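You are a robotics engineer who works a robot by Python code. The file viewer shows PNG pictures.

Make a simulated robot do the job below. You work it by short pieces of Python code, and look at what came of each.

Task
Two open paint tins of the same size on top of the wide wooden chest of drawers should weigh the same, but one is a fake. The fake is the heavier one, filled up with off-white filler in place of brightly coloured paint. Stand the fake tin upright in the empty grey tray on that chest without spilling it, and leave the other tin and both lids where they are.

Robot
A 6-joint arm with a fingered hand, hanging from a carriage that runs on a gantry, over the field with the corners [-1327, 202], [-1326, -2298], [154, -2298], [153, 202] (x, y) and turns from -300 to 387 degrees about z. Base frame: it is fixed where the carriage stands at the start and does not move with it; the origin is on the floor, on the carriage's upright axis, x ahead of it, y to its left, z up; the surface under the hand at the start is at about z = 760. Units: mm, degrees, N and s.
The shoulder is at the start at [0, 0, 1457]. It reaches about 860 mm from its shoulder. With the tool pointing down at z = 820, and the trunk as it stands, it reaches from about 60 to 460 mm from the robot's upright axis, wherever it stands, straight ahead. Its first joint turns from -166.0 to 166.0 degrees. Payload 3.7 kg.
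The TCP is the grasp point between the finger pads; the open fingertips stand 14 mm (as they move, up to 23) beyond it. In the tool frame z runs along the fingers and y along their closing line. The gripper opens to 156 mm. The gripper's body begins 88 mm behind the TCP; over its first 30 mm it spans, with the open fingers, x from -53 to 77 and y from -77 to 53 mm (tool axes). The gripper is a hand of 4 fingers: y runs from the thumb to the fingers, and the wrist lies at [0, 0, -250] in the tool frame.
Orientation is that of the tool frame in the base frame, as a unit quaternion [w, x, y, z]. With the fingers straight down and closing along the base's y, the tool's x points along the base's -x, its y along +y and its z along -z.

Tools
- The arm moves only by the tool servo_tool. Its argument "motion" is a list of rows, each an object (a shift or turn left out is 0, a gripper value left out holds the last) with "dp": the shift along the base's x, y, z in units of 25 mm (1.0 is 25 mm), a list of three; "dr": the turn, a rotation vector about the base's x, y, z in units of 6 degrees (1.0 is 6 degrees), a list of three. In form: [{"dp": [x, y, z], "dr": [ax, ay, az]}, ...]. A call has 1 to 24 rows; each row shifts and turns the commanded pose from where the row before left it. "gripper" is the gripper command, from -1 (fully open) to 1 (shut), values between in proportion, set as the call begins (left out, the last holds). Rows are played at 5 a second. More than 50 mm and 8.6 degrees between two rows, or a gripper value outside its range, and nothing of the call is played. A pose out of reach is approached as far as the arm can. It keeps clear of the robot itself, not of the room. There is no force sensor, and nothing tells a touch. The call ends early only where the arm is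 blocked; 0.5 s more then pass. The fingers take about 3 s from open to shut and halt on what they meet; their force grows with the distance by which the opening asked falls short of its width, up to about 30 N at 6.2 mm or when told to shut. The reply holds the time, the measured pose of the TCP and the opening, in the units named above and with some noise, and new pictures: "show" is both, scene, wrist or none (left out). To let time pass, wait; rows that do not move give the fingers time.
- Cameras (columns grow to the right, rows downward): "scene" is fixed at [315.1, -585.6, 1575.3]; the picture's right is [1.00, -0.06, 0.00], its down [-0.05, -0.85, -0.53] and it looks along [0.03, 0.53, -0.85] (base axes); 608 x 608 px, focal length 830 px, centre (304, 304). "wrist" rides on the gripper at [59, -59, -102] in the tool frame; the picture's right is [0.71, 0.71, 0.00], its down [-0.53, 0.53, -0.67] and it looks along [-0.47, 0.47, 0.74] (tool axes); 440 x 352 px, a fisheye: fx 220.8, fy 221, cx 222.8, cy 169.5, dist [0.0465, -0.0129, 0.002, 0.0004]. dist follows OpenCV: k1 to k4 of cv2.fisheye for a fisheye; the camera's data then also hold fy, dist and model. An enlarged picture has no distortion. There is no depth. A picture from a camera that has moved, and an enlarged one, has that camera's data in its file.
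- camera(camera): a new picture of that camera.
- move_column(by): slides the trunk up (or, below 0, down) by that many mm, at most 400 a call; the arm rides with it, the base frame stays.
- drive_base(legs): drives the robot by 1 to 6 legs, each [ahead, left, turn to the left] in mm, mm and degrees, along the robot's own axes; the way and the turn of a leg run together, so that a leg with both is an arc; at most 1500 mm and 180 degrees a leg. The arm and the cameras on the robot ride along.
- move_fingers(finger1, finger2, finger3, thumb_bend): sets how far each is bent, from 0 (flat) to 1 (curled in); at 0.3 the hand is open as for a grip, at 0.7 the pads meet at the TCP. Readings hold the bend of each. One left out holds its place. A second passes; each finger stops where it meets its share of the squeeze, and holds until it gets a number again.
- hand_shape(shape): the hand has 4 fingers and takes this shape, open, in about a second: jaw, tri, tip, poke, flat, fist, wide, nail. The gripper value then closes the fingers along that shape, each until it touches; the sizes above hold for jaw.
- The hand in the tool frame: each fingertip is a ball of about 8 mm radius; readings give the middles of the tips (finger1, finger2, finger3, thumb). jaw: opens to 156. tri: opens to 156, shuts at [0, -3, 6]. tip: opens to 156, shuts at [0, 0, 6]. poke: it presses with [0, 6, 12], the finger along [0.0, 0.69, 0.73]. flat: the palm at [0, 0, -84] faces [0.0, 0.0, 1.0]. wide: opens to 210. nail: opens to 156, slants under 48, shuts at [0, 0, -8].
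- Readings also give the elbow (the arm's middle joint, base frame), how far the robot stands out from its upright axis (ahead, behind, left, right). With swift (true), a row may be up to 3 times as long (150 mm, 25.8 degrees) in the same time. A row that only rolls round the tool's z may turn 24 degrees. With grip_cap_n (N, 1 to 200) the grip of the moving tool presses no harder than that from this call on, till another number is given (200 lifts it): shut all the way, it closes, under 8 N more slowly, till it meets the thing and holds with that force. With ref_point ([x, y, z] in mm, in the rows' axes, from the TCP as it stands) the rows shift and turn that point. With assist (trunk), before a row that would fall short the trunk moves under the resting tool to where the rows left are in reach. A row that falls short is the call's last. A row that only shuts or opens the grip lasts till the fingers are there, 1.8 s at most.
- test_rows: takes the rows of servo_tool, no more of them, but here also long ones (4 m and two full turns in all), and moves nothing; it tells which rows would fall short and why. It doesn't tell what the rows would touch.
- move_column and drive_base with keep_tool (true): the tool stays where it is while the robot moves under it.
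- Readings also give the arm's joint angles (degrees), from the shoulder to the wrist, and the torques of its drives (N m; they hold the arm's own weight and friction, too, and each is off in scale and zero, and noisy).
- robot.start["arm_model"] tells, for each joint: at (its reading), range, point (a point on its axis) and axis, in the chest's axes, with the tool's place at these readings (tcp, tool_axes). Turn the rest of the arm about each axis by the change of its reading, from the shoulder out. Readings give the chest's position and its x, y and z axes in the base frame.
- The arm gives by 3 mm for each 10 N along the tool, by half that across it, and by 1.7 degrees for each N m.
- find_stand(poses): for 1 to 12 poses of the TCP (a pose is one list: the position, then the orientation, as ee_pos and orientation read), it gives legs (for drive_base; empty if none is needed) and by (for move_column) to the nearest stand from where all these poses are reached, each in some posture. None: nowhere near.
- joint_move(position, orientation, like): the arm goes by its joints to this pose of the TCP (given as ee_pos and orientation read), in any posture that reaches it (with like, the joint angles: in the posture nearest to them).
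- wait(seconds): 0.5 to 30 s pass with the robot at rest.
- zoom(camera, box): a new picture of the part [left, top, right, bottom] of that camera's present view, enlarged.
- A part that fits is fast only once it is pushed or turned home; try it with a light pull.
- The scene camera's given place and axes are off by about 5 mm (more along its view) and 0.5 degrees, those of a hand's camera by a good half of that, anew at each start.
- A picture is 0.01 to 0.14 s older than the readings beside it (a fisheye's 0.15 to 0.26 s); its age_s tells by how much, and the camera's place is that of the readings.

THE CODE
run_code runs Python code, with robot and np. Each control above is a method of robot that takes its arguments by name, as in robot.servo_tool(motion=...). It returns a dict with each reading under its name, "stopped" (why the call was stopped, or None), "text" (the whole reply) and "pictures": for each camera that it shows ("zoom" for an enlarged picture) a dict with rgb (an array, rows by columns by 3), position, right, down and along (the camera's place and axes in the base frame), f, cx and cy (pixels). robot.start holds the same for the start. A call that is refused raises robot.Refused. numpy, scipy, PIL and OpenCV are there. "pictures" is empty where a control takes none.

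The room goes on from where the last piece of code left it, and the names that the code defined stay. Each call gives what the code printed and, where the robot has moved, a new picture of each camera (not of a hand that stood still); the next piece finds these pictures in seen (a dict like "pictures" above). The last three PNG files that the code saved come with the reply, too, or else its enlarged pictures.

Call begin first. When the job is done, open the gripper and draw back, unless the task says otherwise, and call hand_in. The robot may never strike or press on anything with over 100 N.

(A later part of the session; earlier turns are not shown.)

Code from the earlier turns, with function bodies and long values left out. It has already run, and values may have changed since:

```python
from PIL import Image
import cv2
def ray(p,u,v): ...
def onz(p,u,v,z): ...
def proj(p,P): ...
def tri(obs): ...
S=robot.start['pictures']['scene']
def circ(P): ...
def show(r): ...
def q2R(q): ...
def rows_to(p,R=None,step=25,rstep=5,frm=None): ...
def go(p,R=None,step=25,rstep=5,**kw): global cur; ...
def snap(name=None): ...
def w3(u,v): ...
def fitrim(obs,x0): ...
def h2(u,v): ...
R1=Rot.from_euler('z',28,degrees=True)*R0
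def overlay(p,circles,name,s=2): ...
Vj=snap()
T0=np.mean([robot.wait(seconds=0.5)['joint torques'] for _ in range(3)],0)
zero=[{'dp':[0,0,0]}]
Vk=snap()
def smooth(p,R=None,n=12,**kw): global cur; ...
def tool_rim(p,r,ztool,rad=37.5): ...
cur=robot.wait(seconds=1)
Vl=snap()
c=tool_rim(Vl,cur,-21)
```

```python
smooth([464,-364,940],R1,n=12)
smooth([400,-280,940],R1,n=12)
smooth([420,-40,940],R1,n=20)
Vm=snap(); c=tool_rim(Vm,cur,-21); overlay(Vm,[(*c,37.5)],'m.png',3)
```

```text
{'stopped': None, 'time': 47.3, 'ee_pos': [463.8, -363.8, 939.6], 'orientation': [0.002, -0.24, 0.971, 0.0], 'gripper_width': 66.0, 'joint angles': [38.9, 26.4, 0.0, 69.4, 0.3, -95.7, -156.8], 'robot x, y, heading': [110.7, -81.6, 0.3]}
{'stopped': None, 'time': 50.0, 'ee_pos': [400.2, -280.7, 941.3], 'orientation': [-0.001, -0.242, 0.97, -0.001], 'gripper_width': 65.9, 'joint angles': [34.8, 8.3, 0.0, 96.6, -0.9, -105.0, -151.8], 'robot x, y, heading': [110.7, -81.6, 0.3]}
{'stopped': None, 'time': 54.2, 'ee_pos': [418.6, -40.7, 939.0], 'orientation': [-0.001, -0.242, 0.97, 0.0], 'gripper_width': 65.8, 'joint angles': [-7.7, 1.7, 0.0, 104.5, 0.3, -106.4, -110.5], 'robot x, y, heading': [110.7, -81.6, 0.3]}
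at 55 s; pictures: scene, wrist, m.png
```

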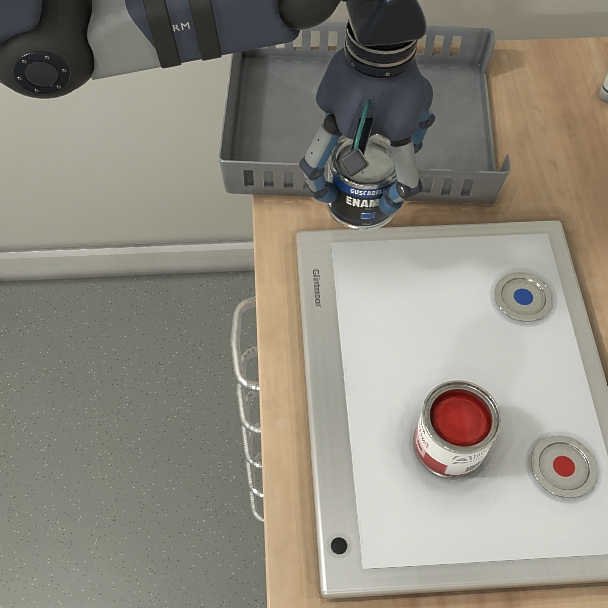

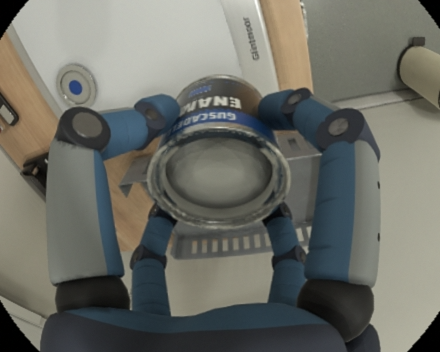

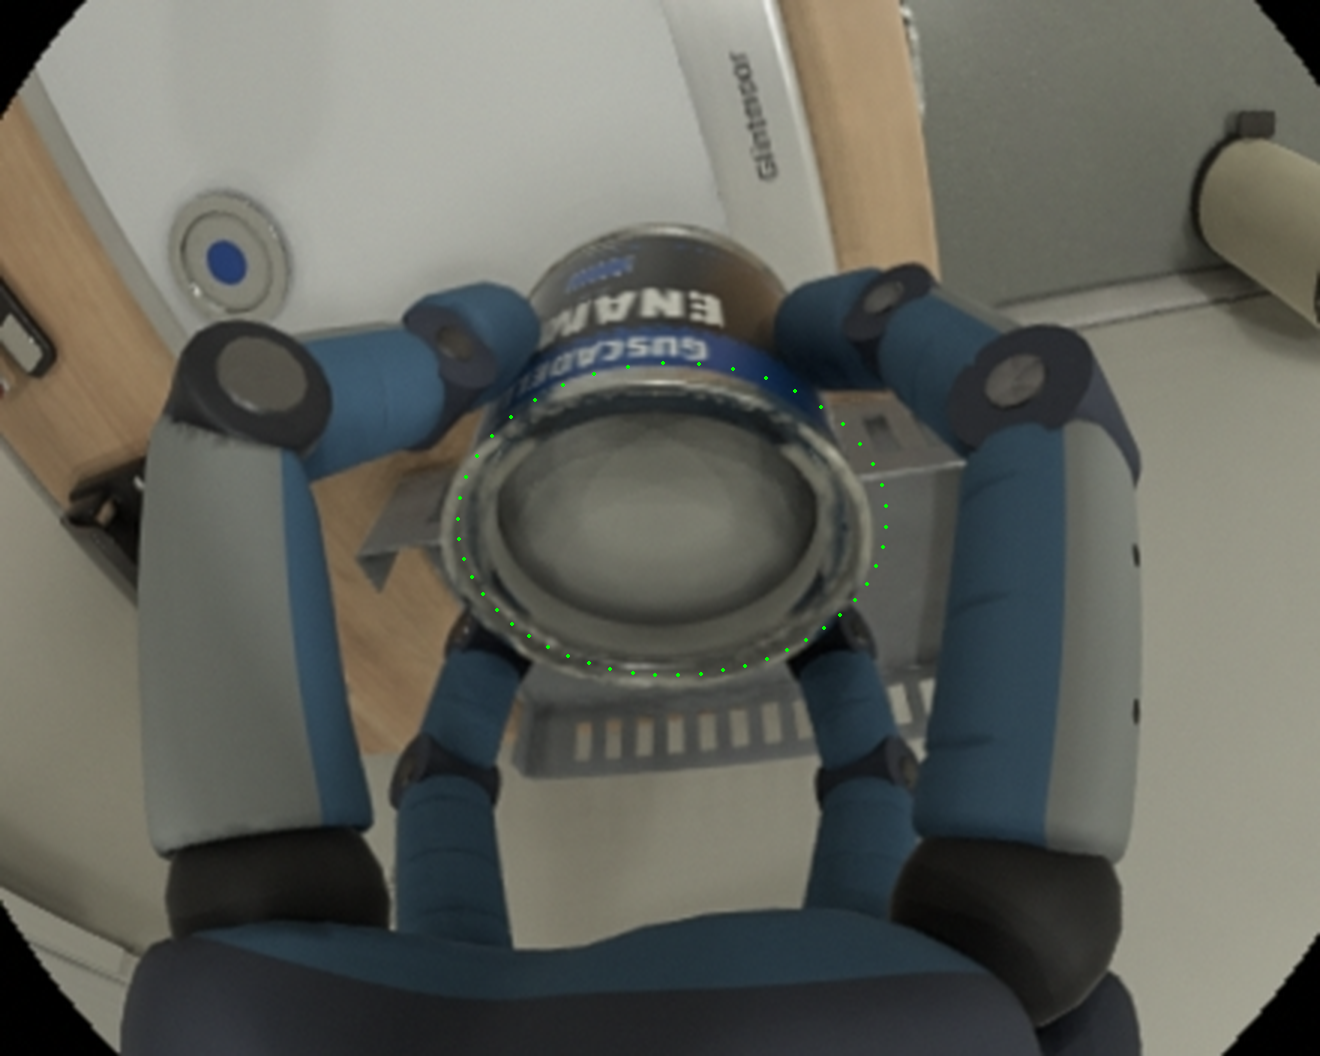

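```python
smooth([440,187,940],R1,n=20)
smooth([440,187,833],R1,n=16)
cur=robot.wait(seconds=1);print(cur['text'])
Vn=snap('n.png')
zs=robot.zoom(camera='scene',box=[290,20,450,180])['pictures']['zoom']; Image.fromarray(zs['rgb']).save('zs.png')
```

```text
{'stopped': None, 'time': 59.0, 'ee_pos': [441.6, 187.7, 939.9], 'orientation': [-0.001, -0.241, 0.97, 0.0], 'gripper_width': 65.8, 'joint angles': [-39.4, 21.6, 0.0, 77.3, 0.9, -98.9, -79.4], 'robot x, y, heading': [110.7, -81.6, 0.3]}
{'stopped': None, 'time': 62.5, 'ee_pos': [437.9, 186.0, 834.0], 'orientation': [0.002, -0.242, 0.97, -0.001], 'gripper_width': 65.8, 'joint angles': [-39.6, 25.7, 0.0, 47.2, 0.7, -72.7, -78.9], 'robot x, y, heading': [110.7, -81.6, 0.3]}
time: 63.5
ee_pos: [438.0, 185.8, 834.1]
orientation: [0.002, -0.242, 0.97, -0.001]
gripper_width: 65.8
shape: jaw
bend: [0.54, 0.54, 0.54, 0.53]
fingertips: [[40.0, 1.3, 6.6], [-0.3, 40.4, 6.0], [-40.0, 1.0, 6.2], [-0.9, -39.6, 5.1]]
joint angles: [-39.6, 25.6, 0.0, 47.3, 0.7, -72.7, -79.0]
joint torques: [-1.68, 14.69, 1.8, 7.91, -0.08, 0.16, -0.1]
elbow: [250.9, 30.8, 1197.7]
trunk travel left (down, up): [-554.0, 125.0]
robot x, y, heading: [110.7, -81.6, 0.3]
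stands out: [398.0, 94.0, 340.0, 94.0]
chest position: [110.8, -82.1, 1487.2]
chest axes: [[1.0, 0.0017, -0.0001], [-0.0017, 1.0, -0.0001], [0.0001, 0.0001, 1.0]]
at 64 s; pictures: scene, wrist, n.png, zs.png
```

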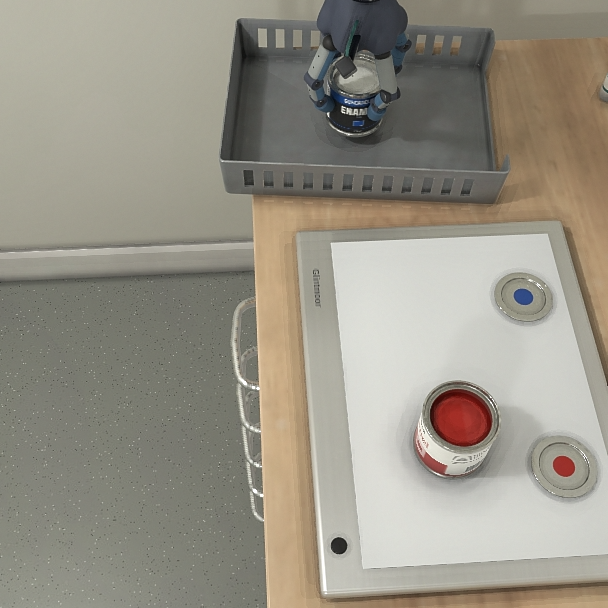

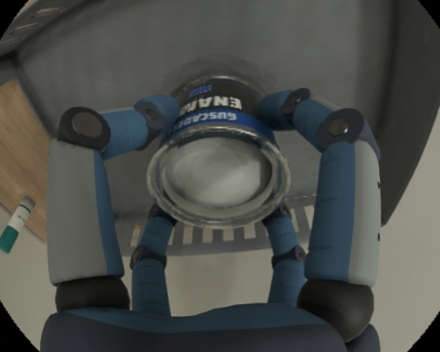

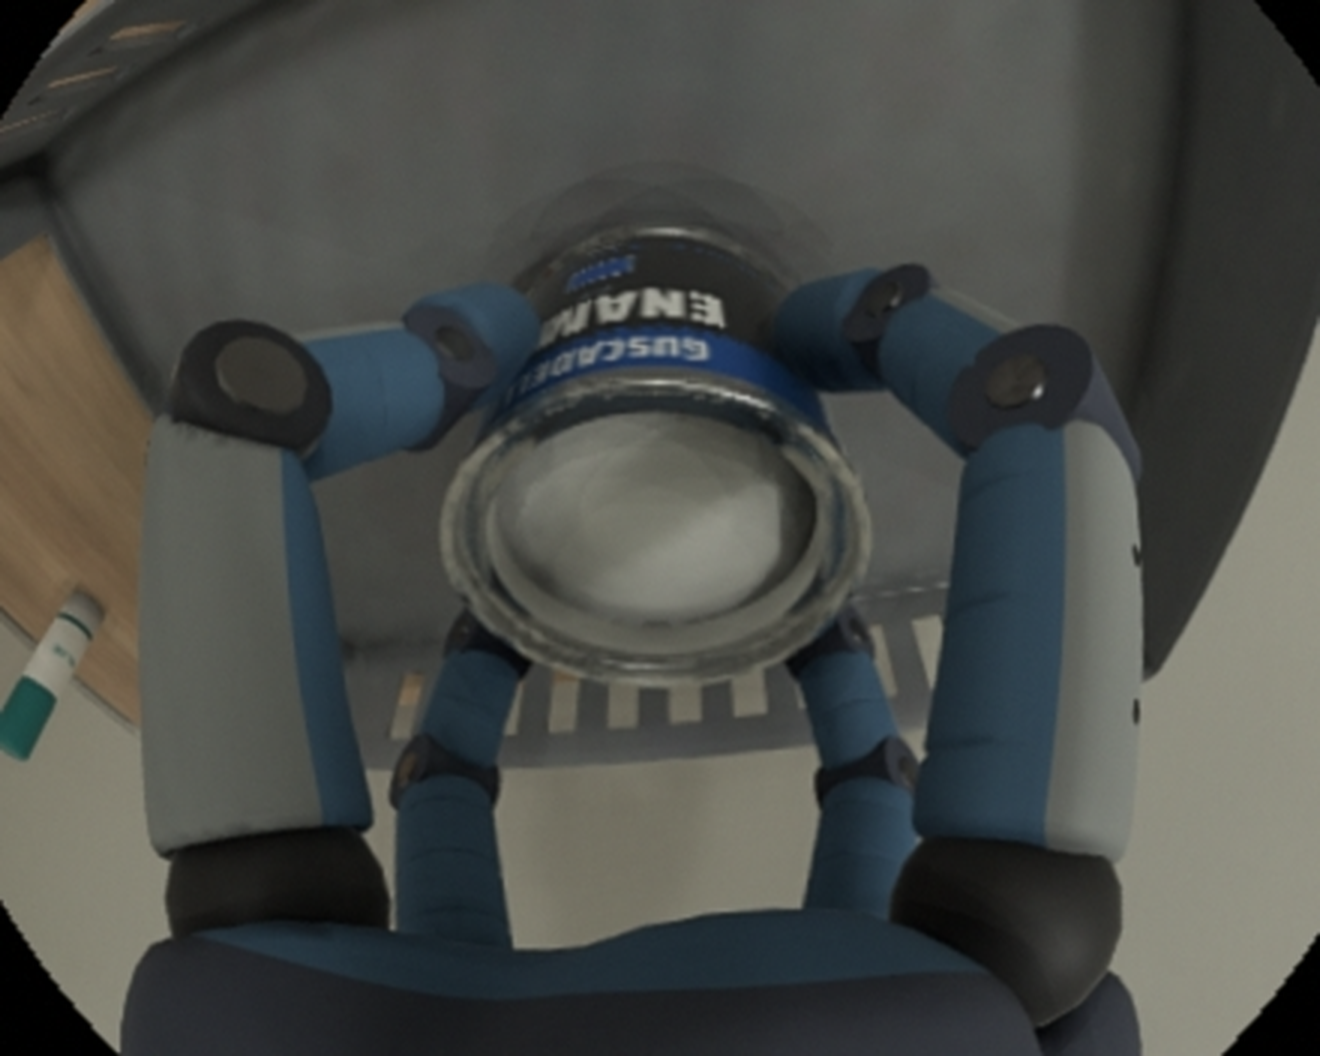

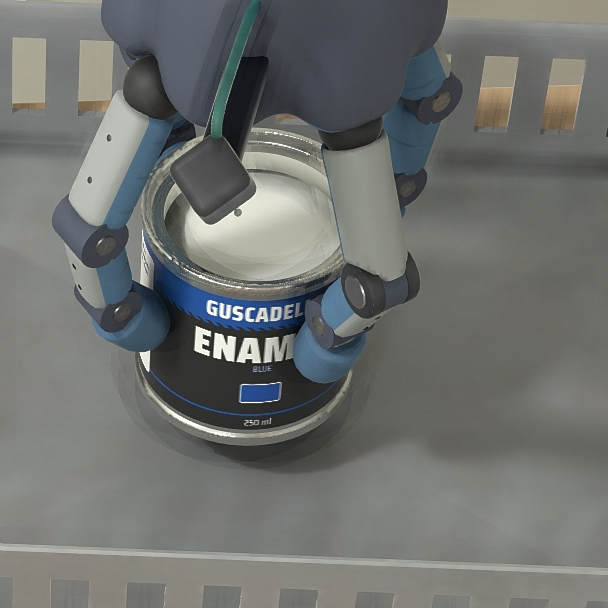

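```python
def zb():
    return robot.zoom(camera='scene',box=[305,65,405,165])['pictures']['zoom']['rgb']
def shift(a,b):
    ga=cv2.cvtColor(a,cv2.COLOR_RGB2GRAY);gb=cv2.cvtColor(b,cv2.COLOR_RGB2GRAY)
    t=ga[310:440,250:370]; m=cv2.matchTemplate(gb,t,cv2.TM_CCOEFF_NORMED); _,s,_,l=cv2.minMaxLoc(m); return l[0]-250,l[1]-310,round(s,2)
ref=zb(); log=[]
def stepdown(d):
    global cur
    robot.servo_tool(motion=[{'dp':[0,0,-d/50]}]*2)
    rs=[robot.wait(seconds=0.5) for _ in range(2)]; cur=rs[-1]
    T=np.mean([r['joint torques'] for r in rs],0); im=zb()
    log.append((cur['ee_pos'],T,im)); print(cur['ee_pos'],T.round(2),shift(ref,im),cur['fingertips'][1])
    return T
Ts=[]
for i in range(7):
    Ts.append(stepdown(2.0 if i>0 else 4.0))
    if i>1 and Ts[-1][1]<Ts[1][1]-1.8: break
Image.fromarray(log[-1][2]).save('zs.png')
```

```text
[438.6, 187.3, 829.4] [-1.400e+00  1.484e+01  1.390e+00  7.840e+00 -3.000e-02  1.800e-01
 -1.000e-02] (0, 14, 0.96) [-0.3, 40.4, 6.0]
[438.1, 186.6, 828.1] [-1.16 14.56  1.52  7.56 -0.06  0.22 -0.07] (-2, 21, 0.97) [-0.3, 40.4, 6.0]
[438.7, 186.9, 826.4] [-1.4  15.06  1.66  7.44 -0.09  0.18 -0.06] (0, 27, 0.95) [0.0, 40.3, 6.2]
[438.7, 185.8, 824.0] [-1.5  14.52  1.99  7.74 -0.06  0.18 -0.07] (-3, 34, 0.91) [0.1, 41.2, 5.3]
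[439.1, 186.4, 821.9] [-1.47 15.16  1.7   7.82 -0.1   0.14 -0.09] (-3, 39, 0.91) [0.1, 41.2, 5.3]
[440.1, 186.9, 819.1] [-1.21 14.9   1.66  6.86 -0.1   0.23 -0.11] (-3, 46, 0.89) [0.1, 41.2, 5.3]
[440.2, 186.9, 819.2] [-1.54 14.88  1.5   7.36 -0.08  0.22 -0.08] (-2, 55, 0.86) [0.1, 41.2, 5.3]
at 77 s; pictures: scene, wrist, zs.png
```

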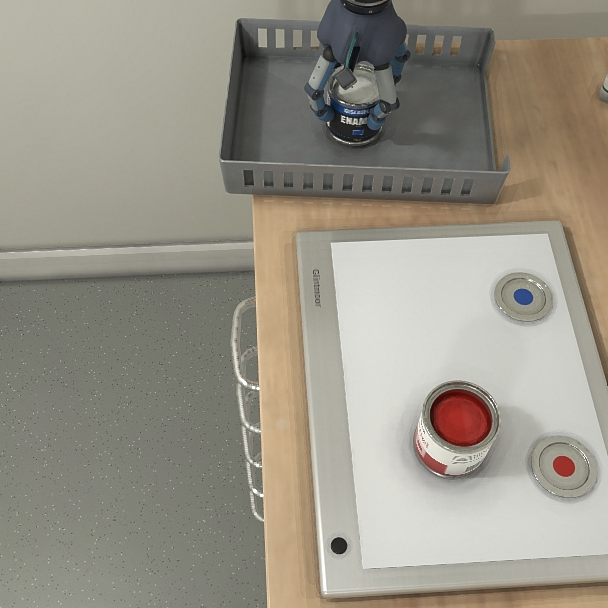

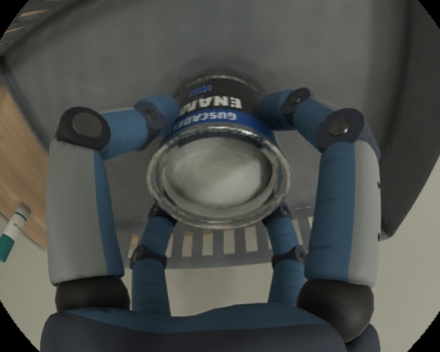

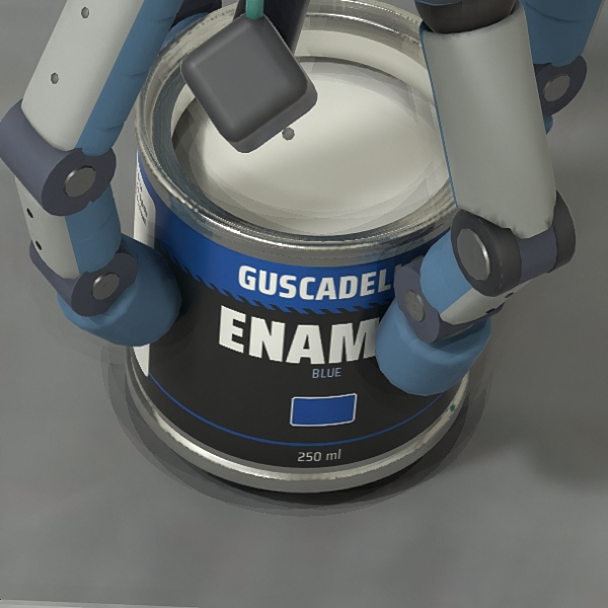

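```python
for i in range(5):
    T=stepdown(1.5)
    if T[1]<13.2: break
Image.fromarray(log[-1][2]).save('zs.png')
```

```text
[439.3, 185.8, 817.3] [-1.47 14.88  1.31  6.92 -0.08  0.18 -0.1 ] (-4, 59, 0.87) [0.1, 41.2, 5.3]
[439.6, 186.0, 816.1] [-1.42 15.09  1.83  7.41 -0.06  0.18 -0.08] (-3, 64, 0.85) [0.1, 41.2, 5.3]
[439.6, 186.3, 812.6] [-0.9  15.25  1.88  7.06 -0.06  0.19 -0.09] (-6, 70, 0.85) [0.1, 41.2, 5.3]
[438.8, 185.6, 812.9] [-1.32 14.18  1.54  6.33 -0.14  0.22 -0.1 ] (-7, 73, 0.81) [0.1, 41.2, 5.3]
[439.1, 185.9, 812.7] [-1.38 12.88  1.15  5.73 -0.07  0.4  -0.03] (-6, 73, 0.8) [0.1, 41.2, 5.3]
at 85 s; pictures: scene, wrist, zs.png
```

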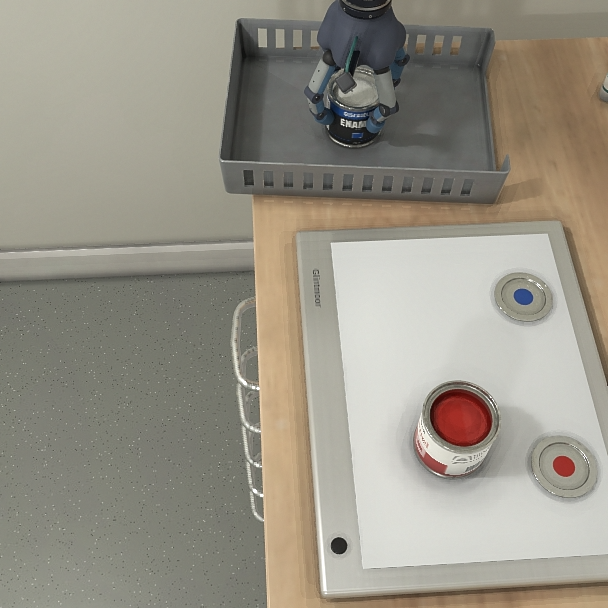

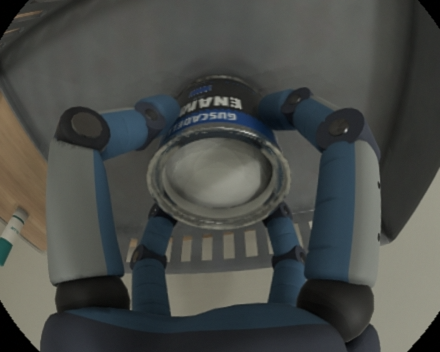

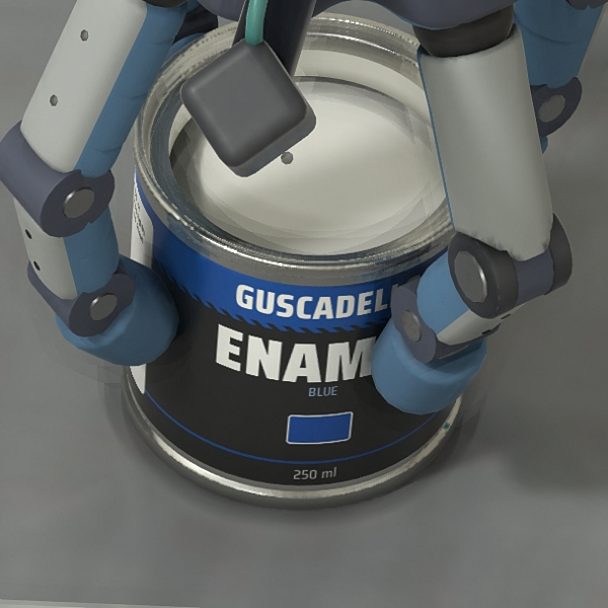

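```python
cur=robot.servo_tool(motion=zero*4,gripper=0.05);show(cur)
cur=robot.servo_tool(motion=zero*5,gripper=-0.55);show(cur)
cur=robot.wait(seconds=1);print(cur['fingertips'])
im=zb();print(shift(ref,im));Image.fromarray(im).save('zs.png')
```

```text
{'stopped': None, 'time': 86.5, 'ee_pos': [439.5, 187.0, 810.7], 'orientation': [0.003, -0.242, 0.97, -0.001], 'gripper_width': 73.8, 'joint angles': [-39.5, 30.0, 0.0, 33.4, 0.5, -63.3, -78.8], 'robot x, y, heading': [110.7, -81.6, 0.3]}
{'stopped': None, 'time': 88.7, 'ee_pos': [439.5, 187.0, 810.7], 'orientation': [0.003, -0.242, 0.97, -0.001], 'gripper_width': 117.7, 'joint angles': [-39.5, 30.0, 0.0, 33.4, 0.5, -63.3, -78.8], 'robot x, y, heading': [110.7, -81.6, 0.3]}
[[67.8, -0.2, 6.6], [-0.3, 68.5, 5.3], [-67.9, 0.4, 6.2], [-0.5, -68.0, 5.8]]
(-5, 73, 0.79)
at 90 s; pictures: scene, wrist, zs.png
```

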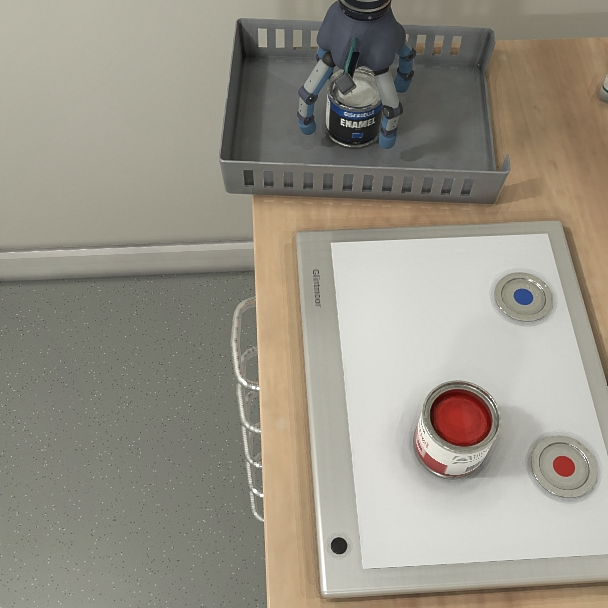

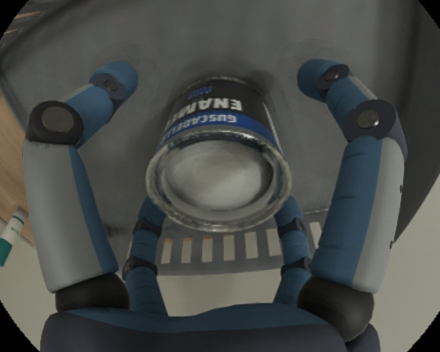

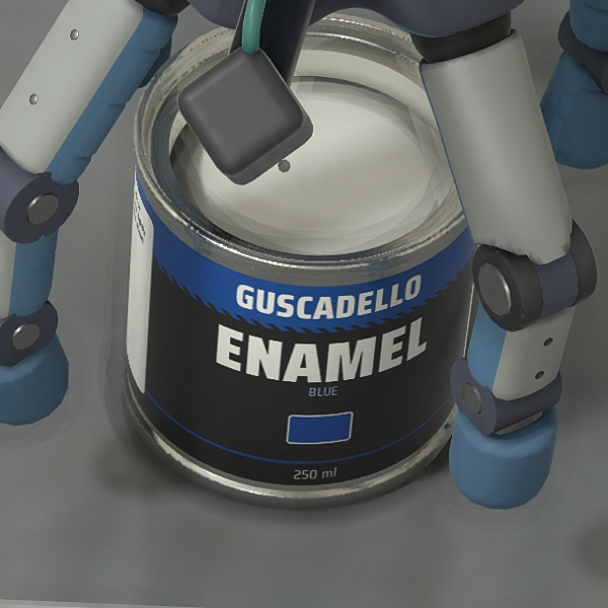

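```python
smooth([439.5,187,955],R1,n=14)
smooth([530,40,985],R1,n=12,gripper=-1)
cur=robot.wait(seconds=2)
Sf=robot.camera(camera='scene')['pictures']['scene']
a=robot.zoom(camera='scene',box=[210,0,520,310])['pictures']['zoom']['rgb'];Image.fromarray(a).save('f1.png')
a=robot.zoom(camera='scene',box=[290,270,608,608])['pictures']['zoom']['rgb'];Image.fromarray(a).save('f2.png')
Image.fromarray(((Sf['rgb'].astype(int)+S['rgb'])//2).astype('uint8')).save('f3.png')
```

```text
{'stopped': None, 'time': 93.0, 'ee_pos': [439.3, 187.9, 954.9], 'orientation': [0.0, -0.241, 0.97, 0.001], 'gripper_width': 117.7, 'joint angles': [-39.3, 21.4, 0.0, 80.7, 0.5, -102.1, -79.0], 'robot x, y, heading': [110.7, -81.6, 0.3]}
{'stopped': None, 'time': 95.7, 'ee_pos': [529.7, 37.9, 984.5], 'orientation': [0.0, -0.241, 0.97, 0.001], 'gripper_width': 155.8, 'joint angles': [-16.0, 24.1, 0.0, 82.7, 0.4, -106.8, -102.3], 'robot x, y, heading': [110.7, -81.6, 0.3]}
at 98 s; pictures: scene, wrist, f1.png, f2.png, f3.png
```

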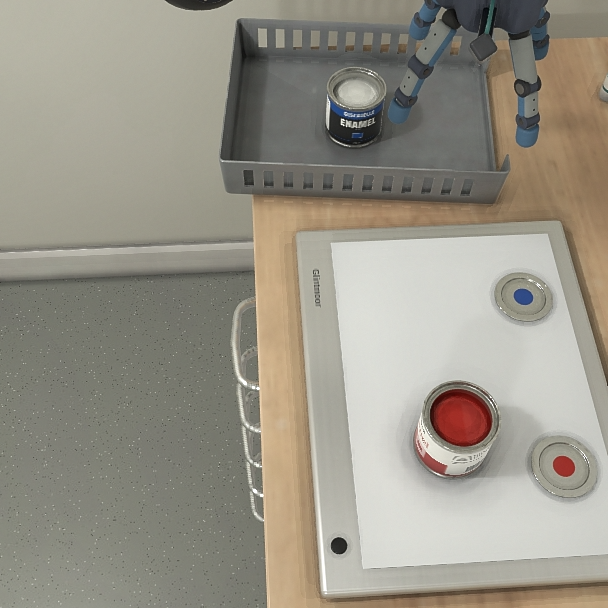

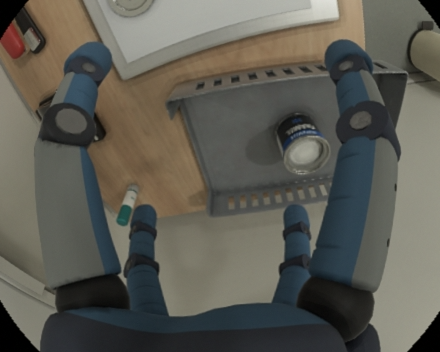

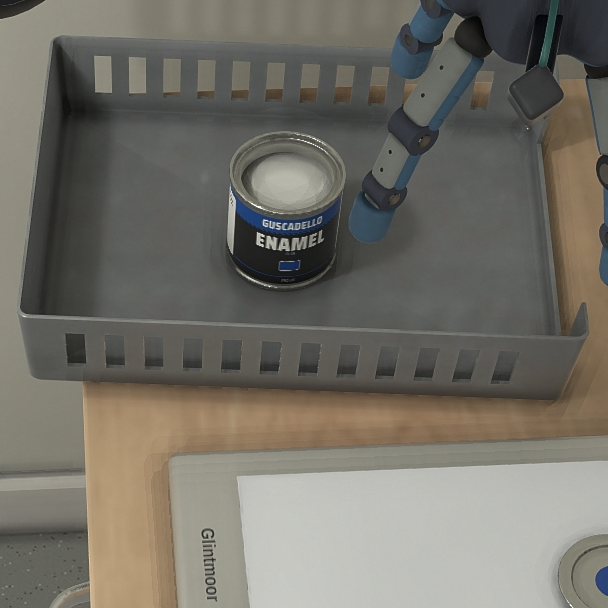

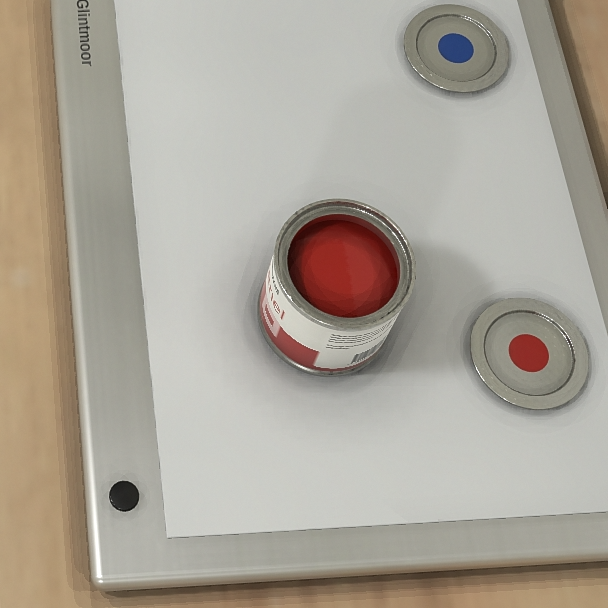

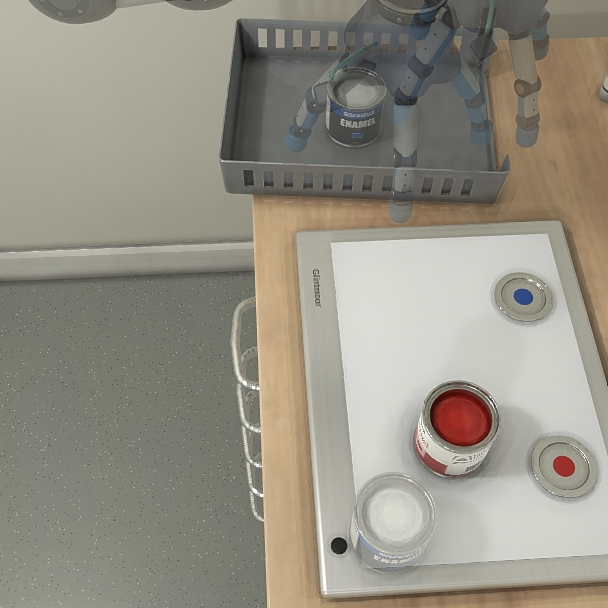

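Request:
hand_in()

```text
Handed in.
```

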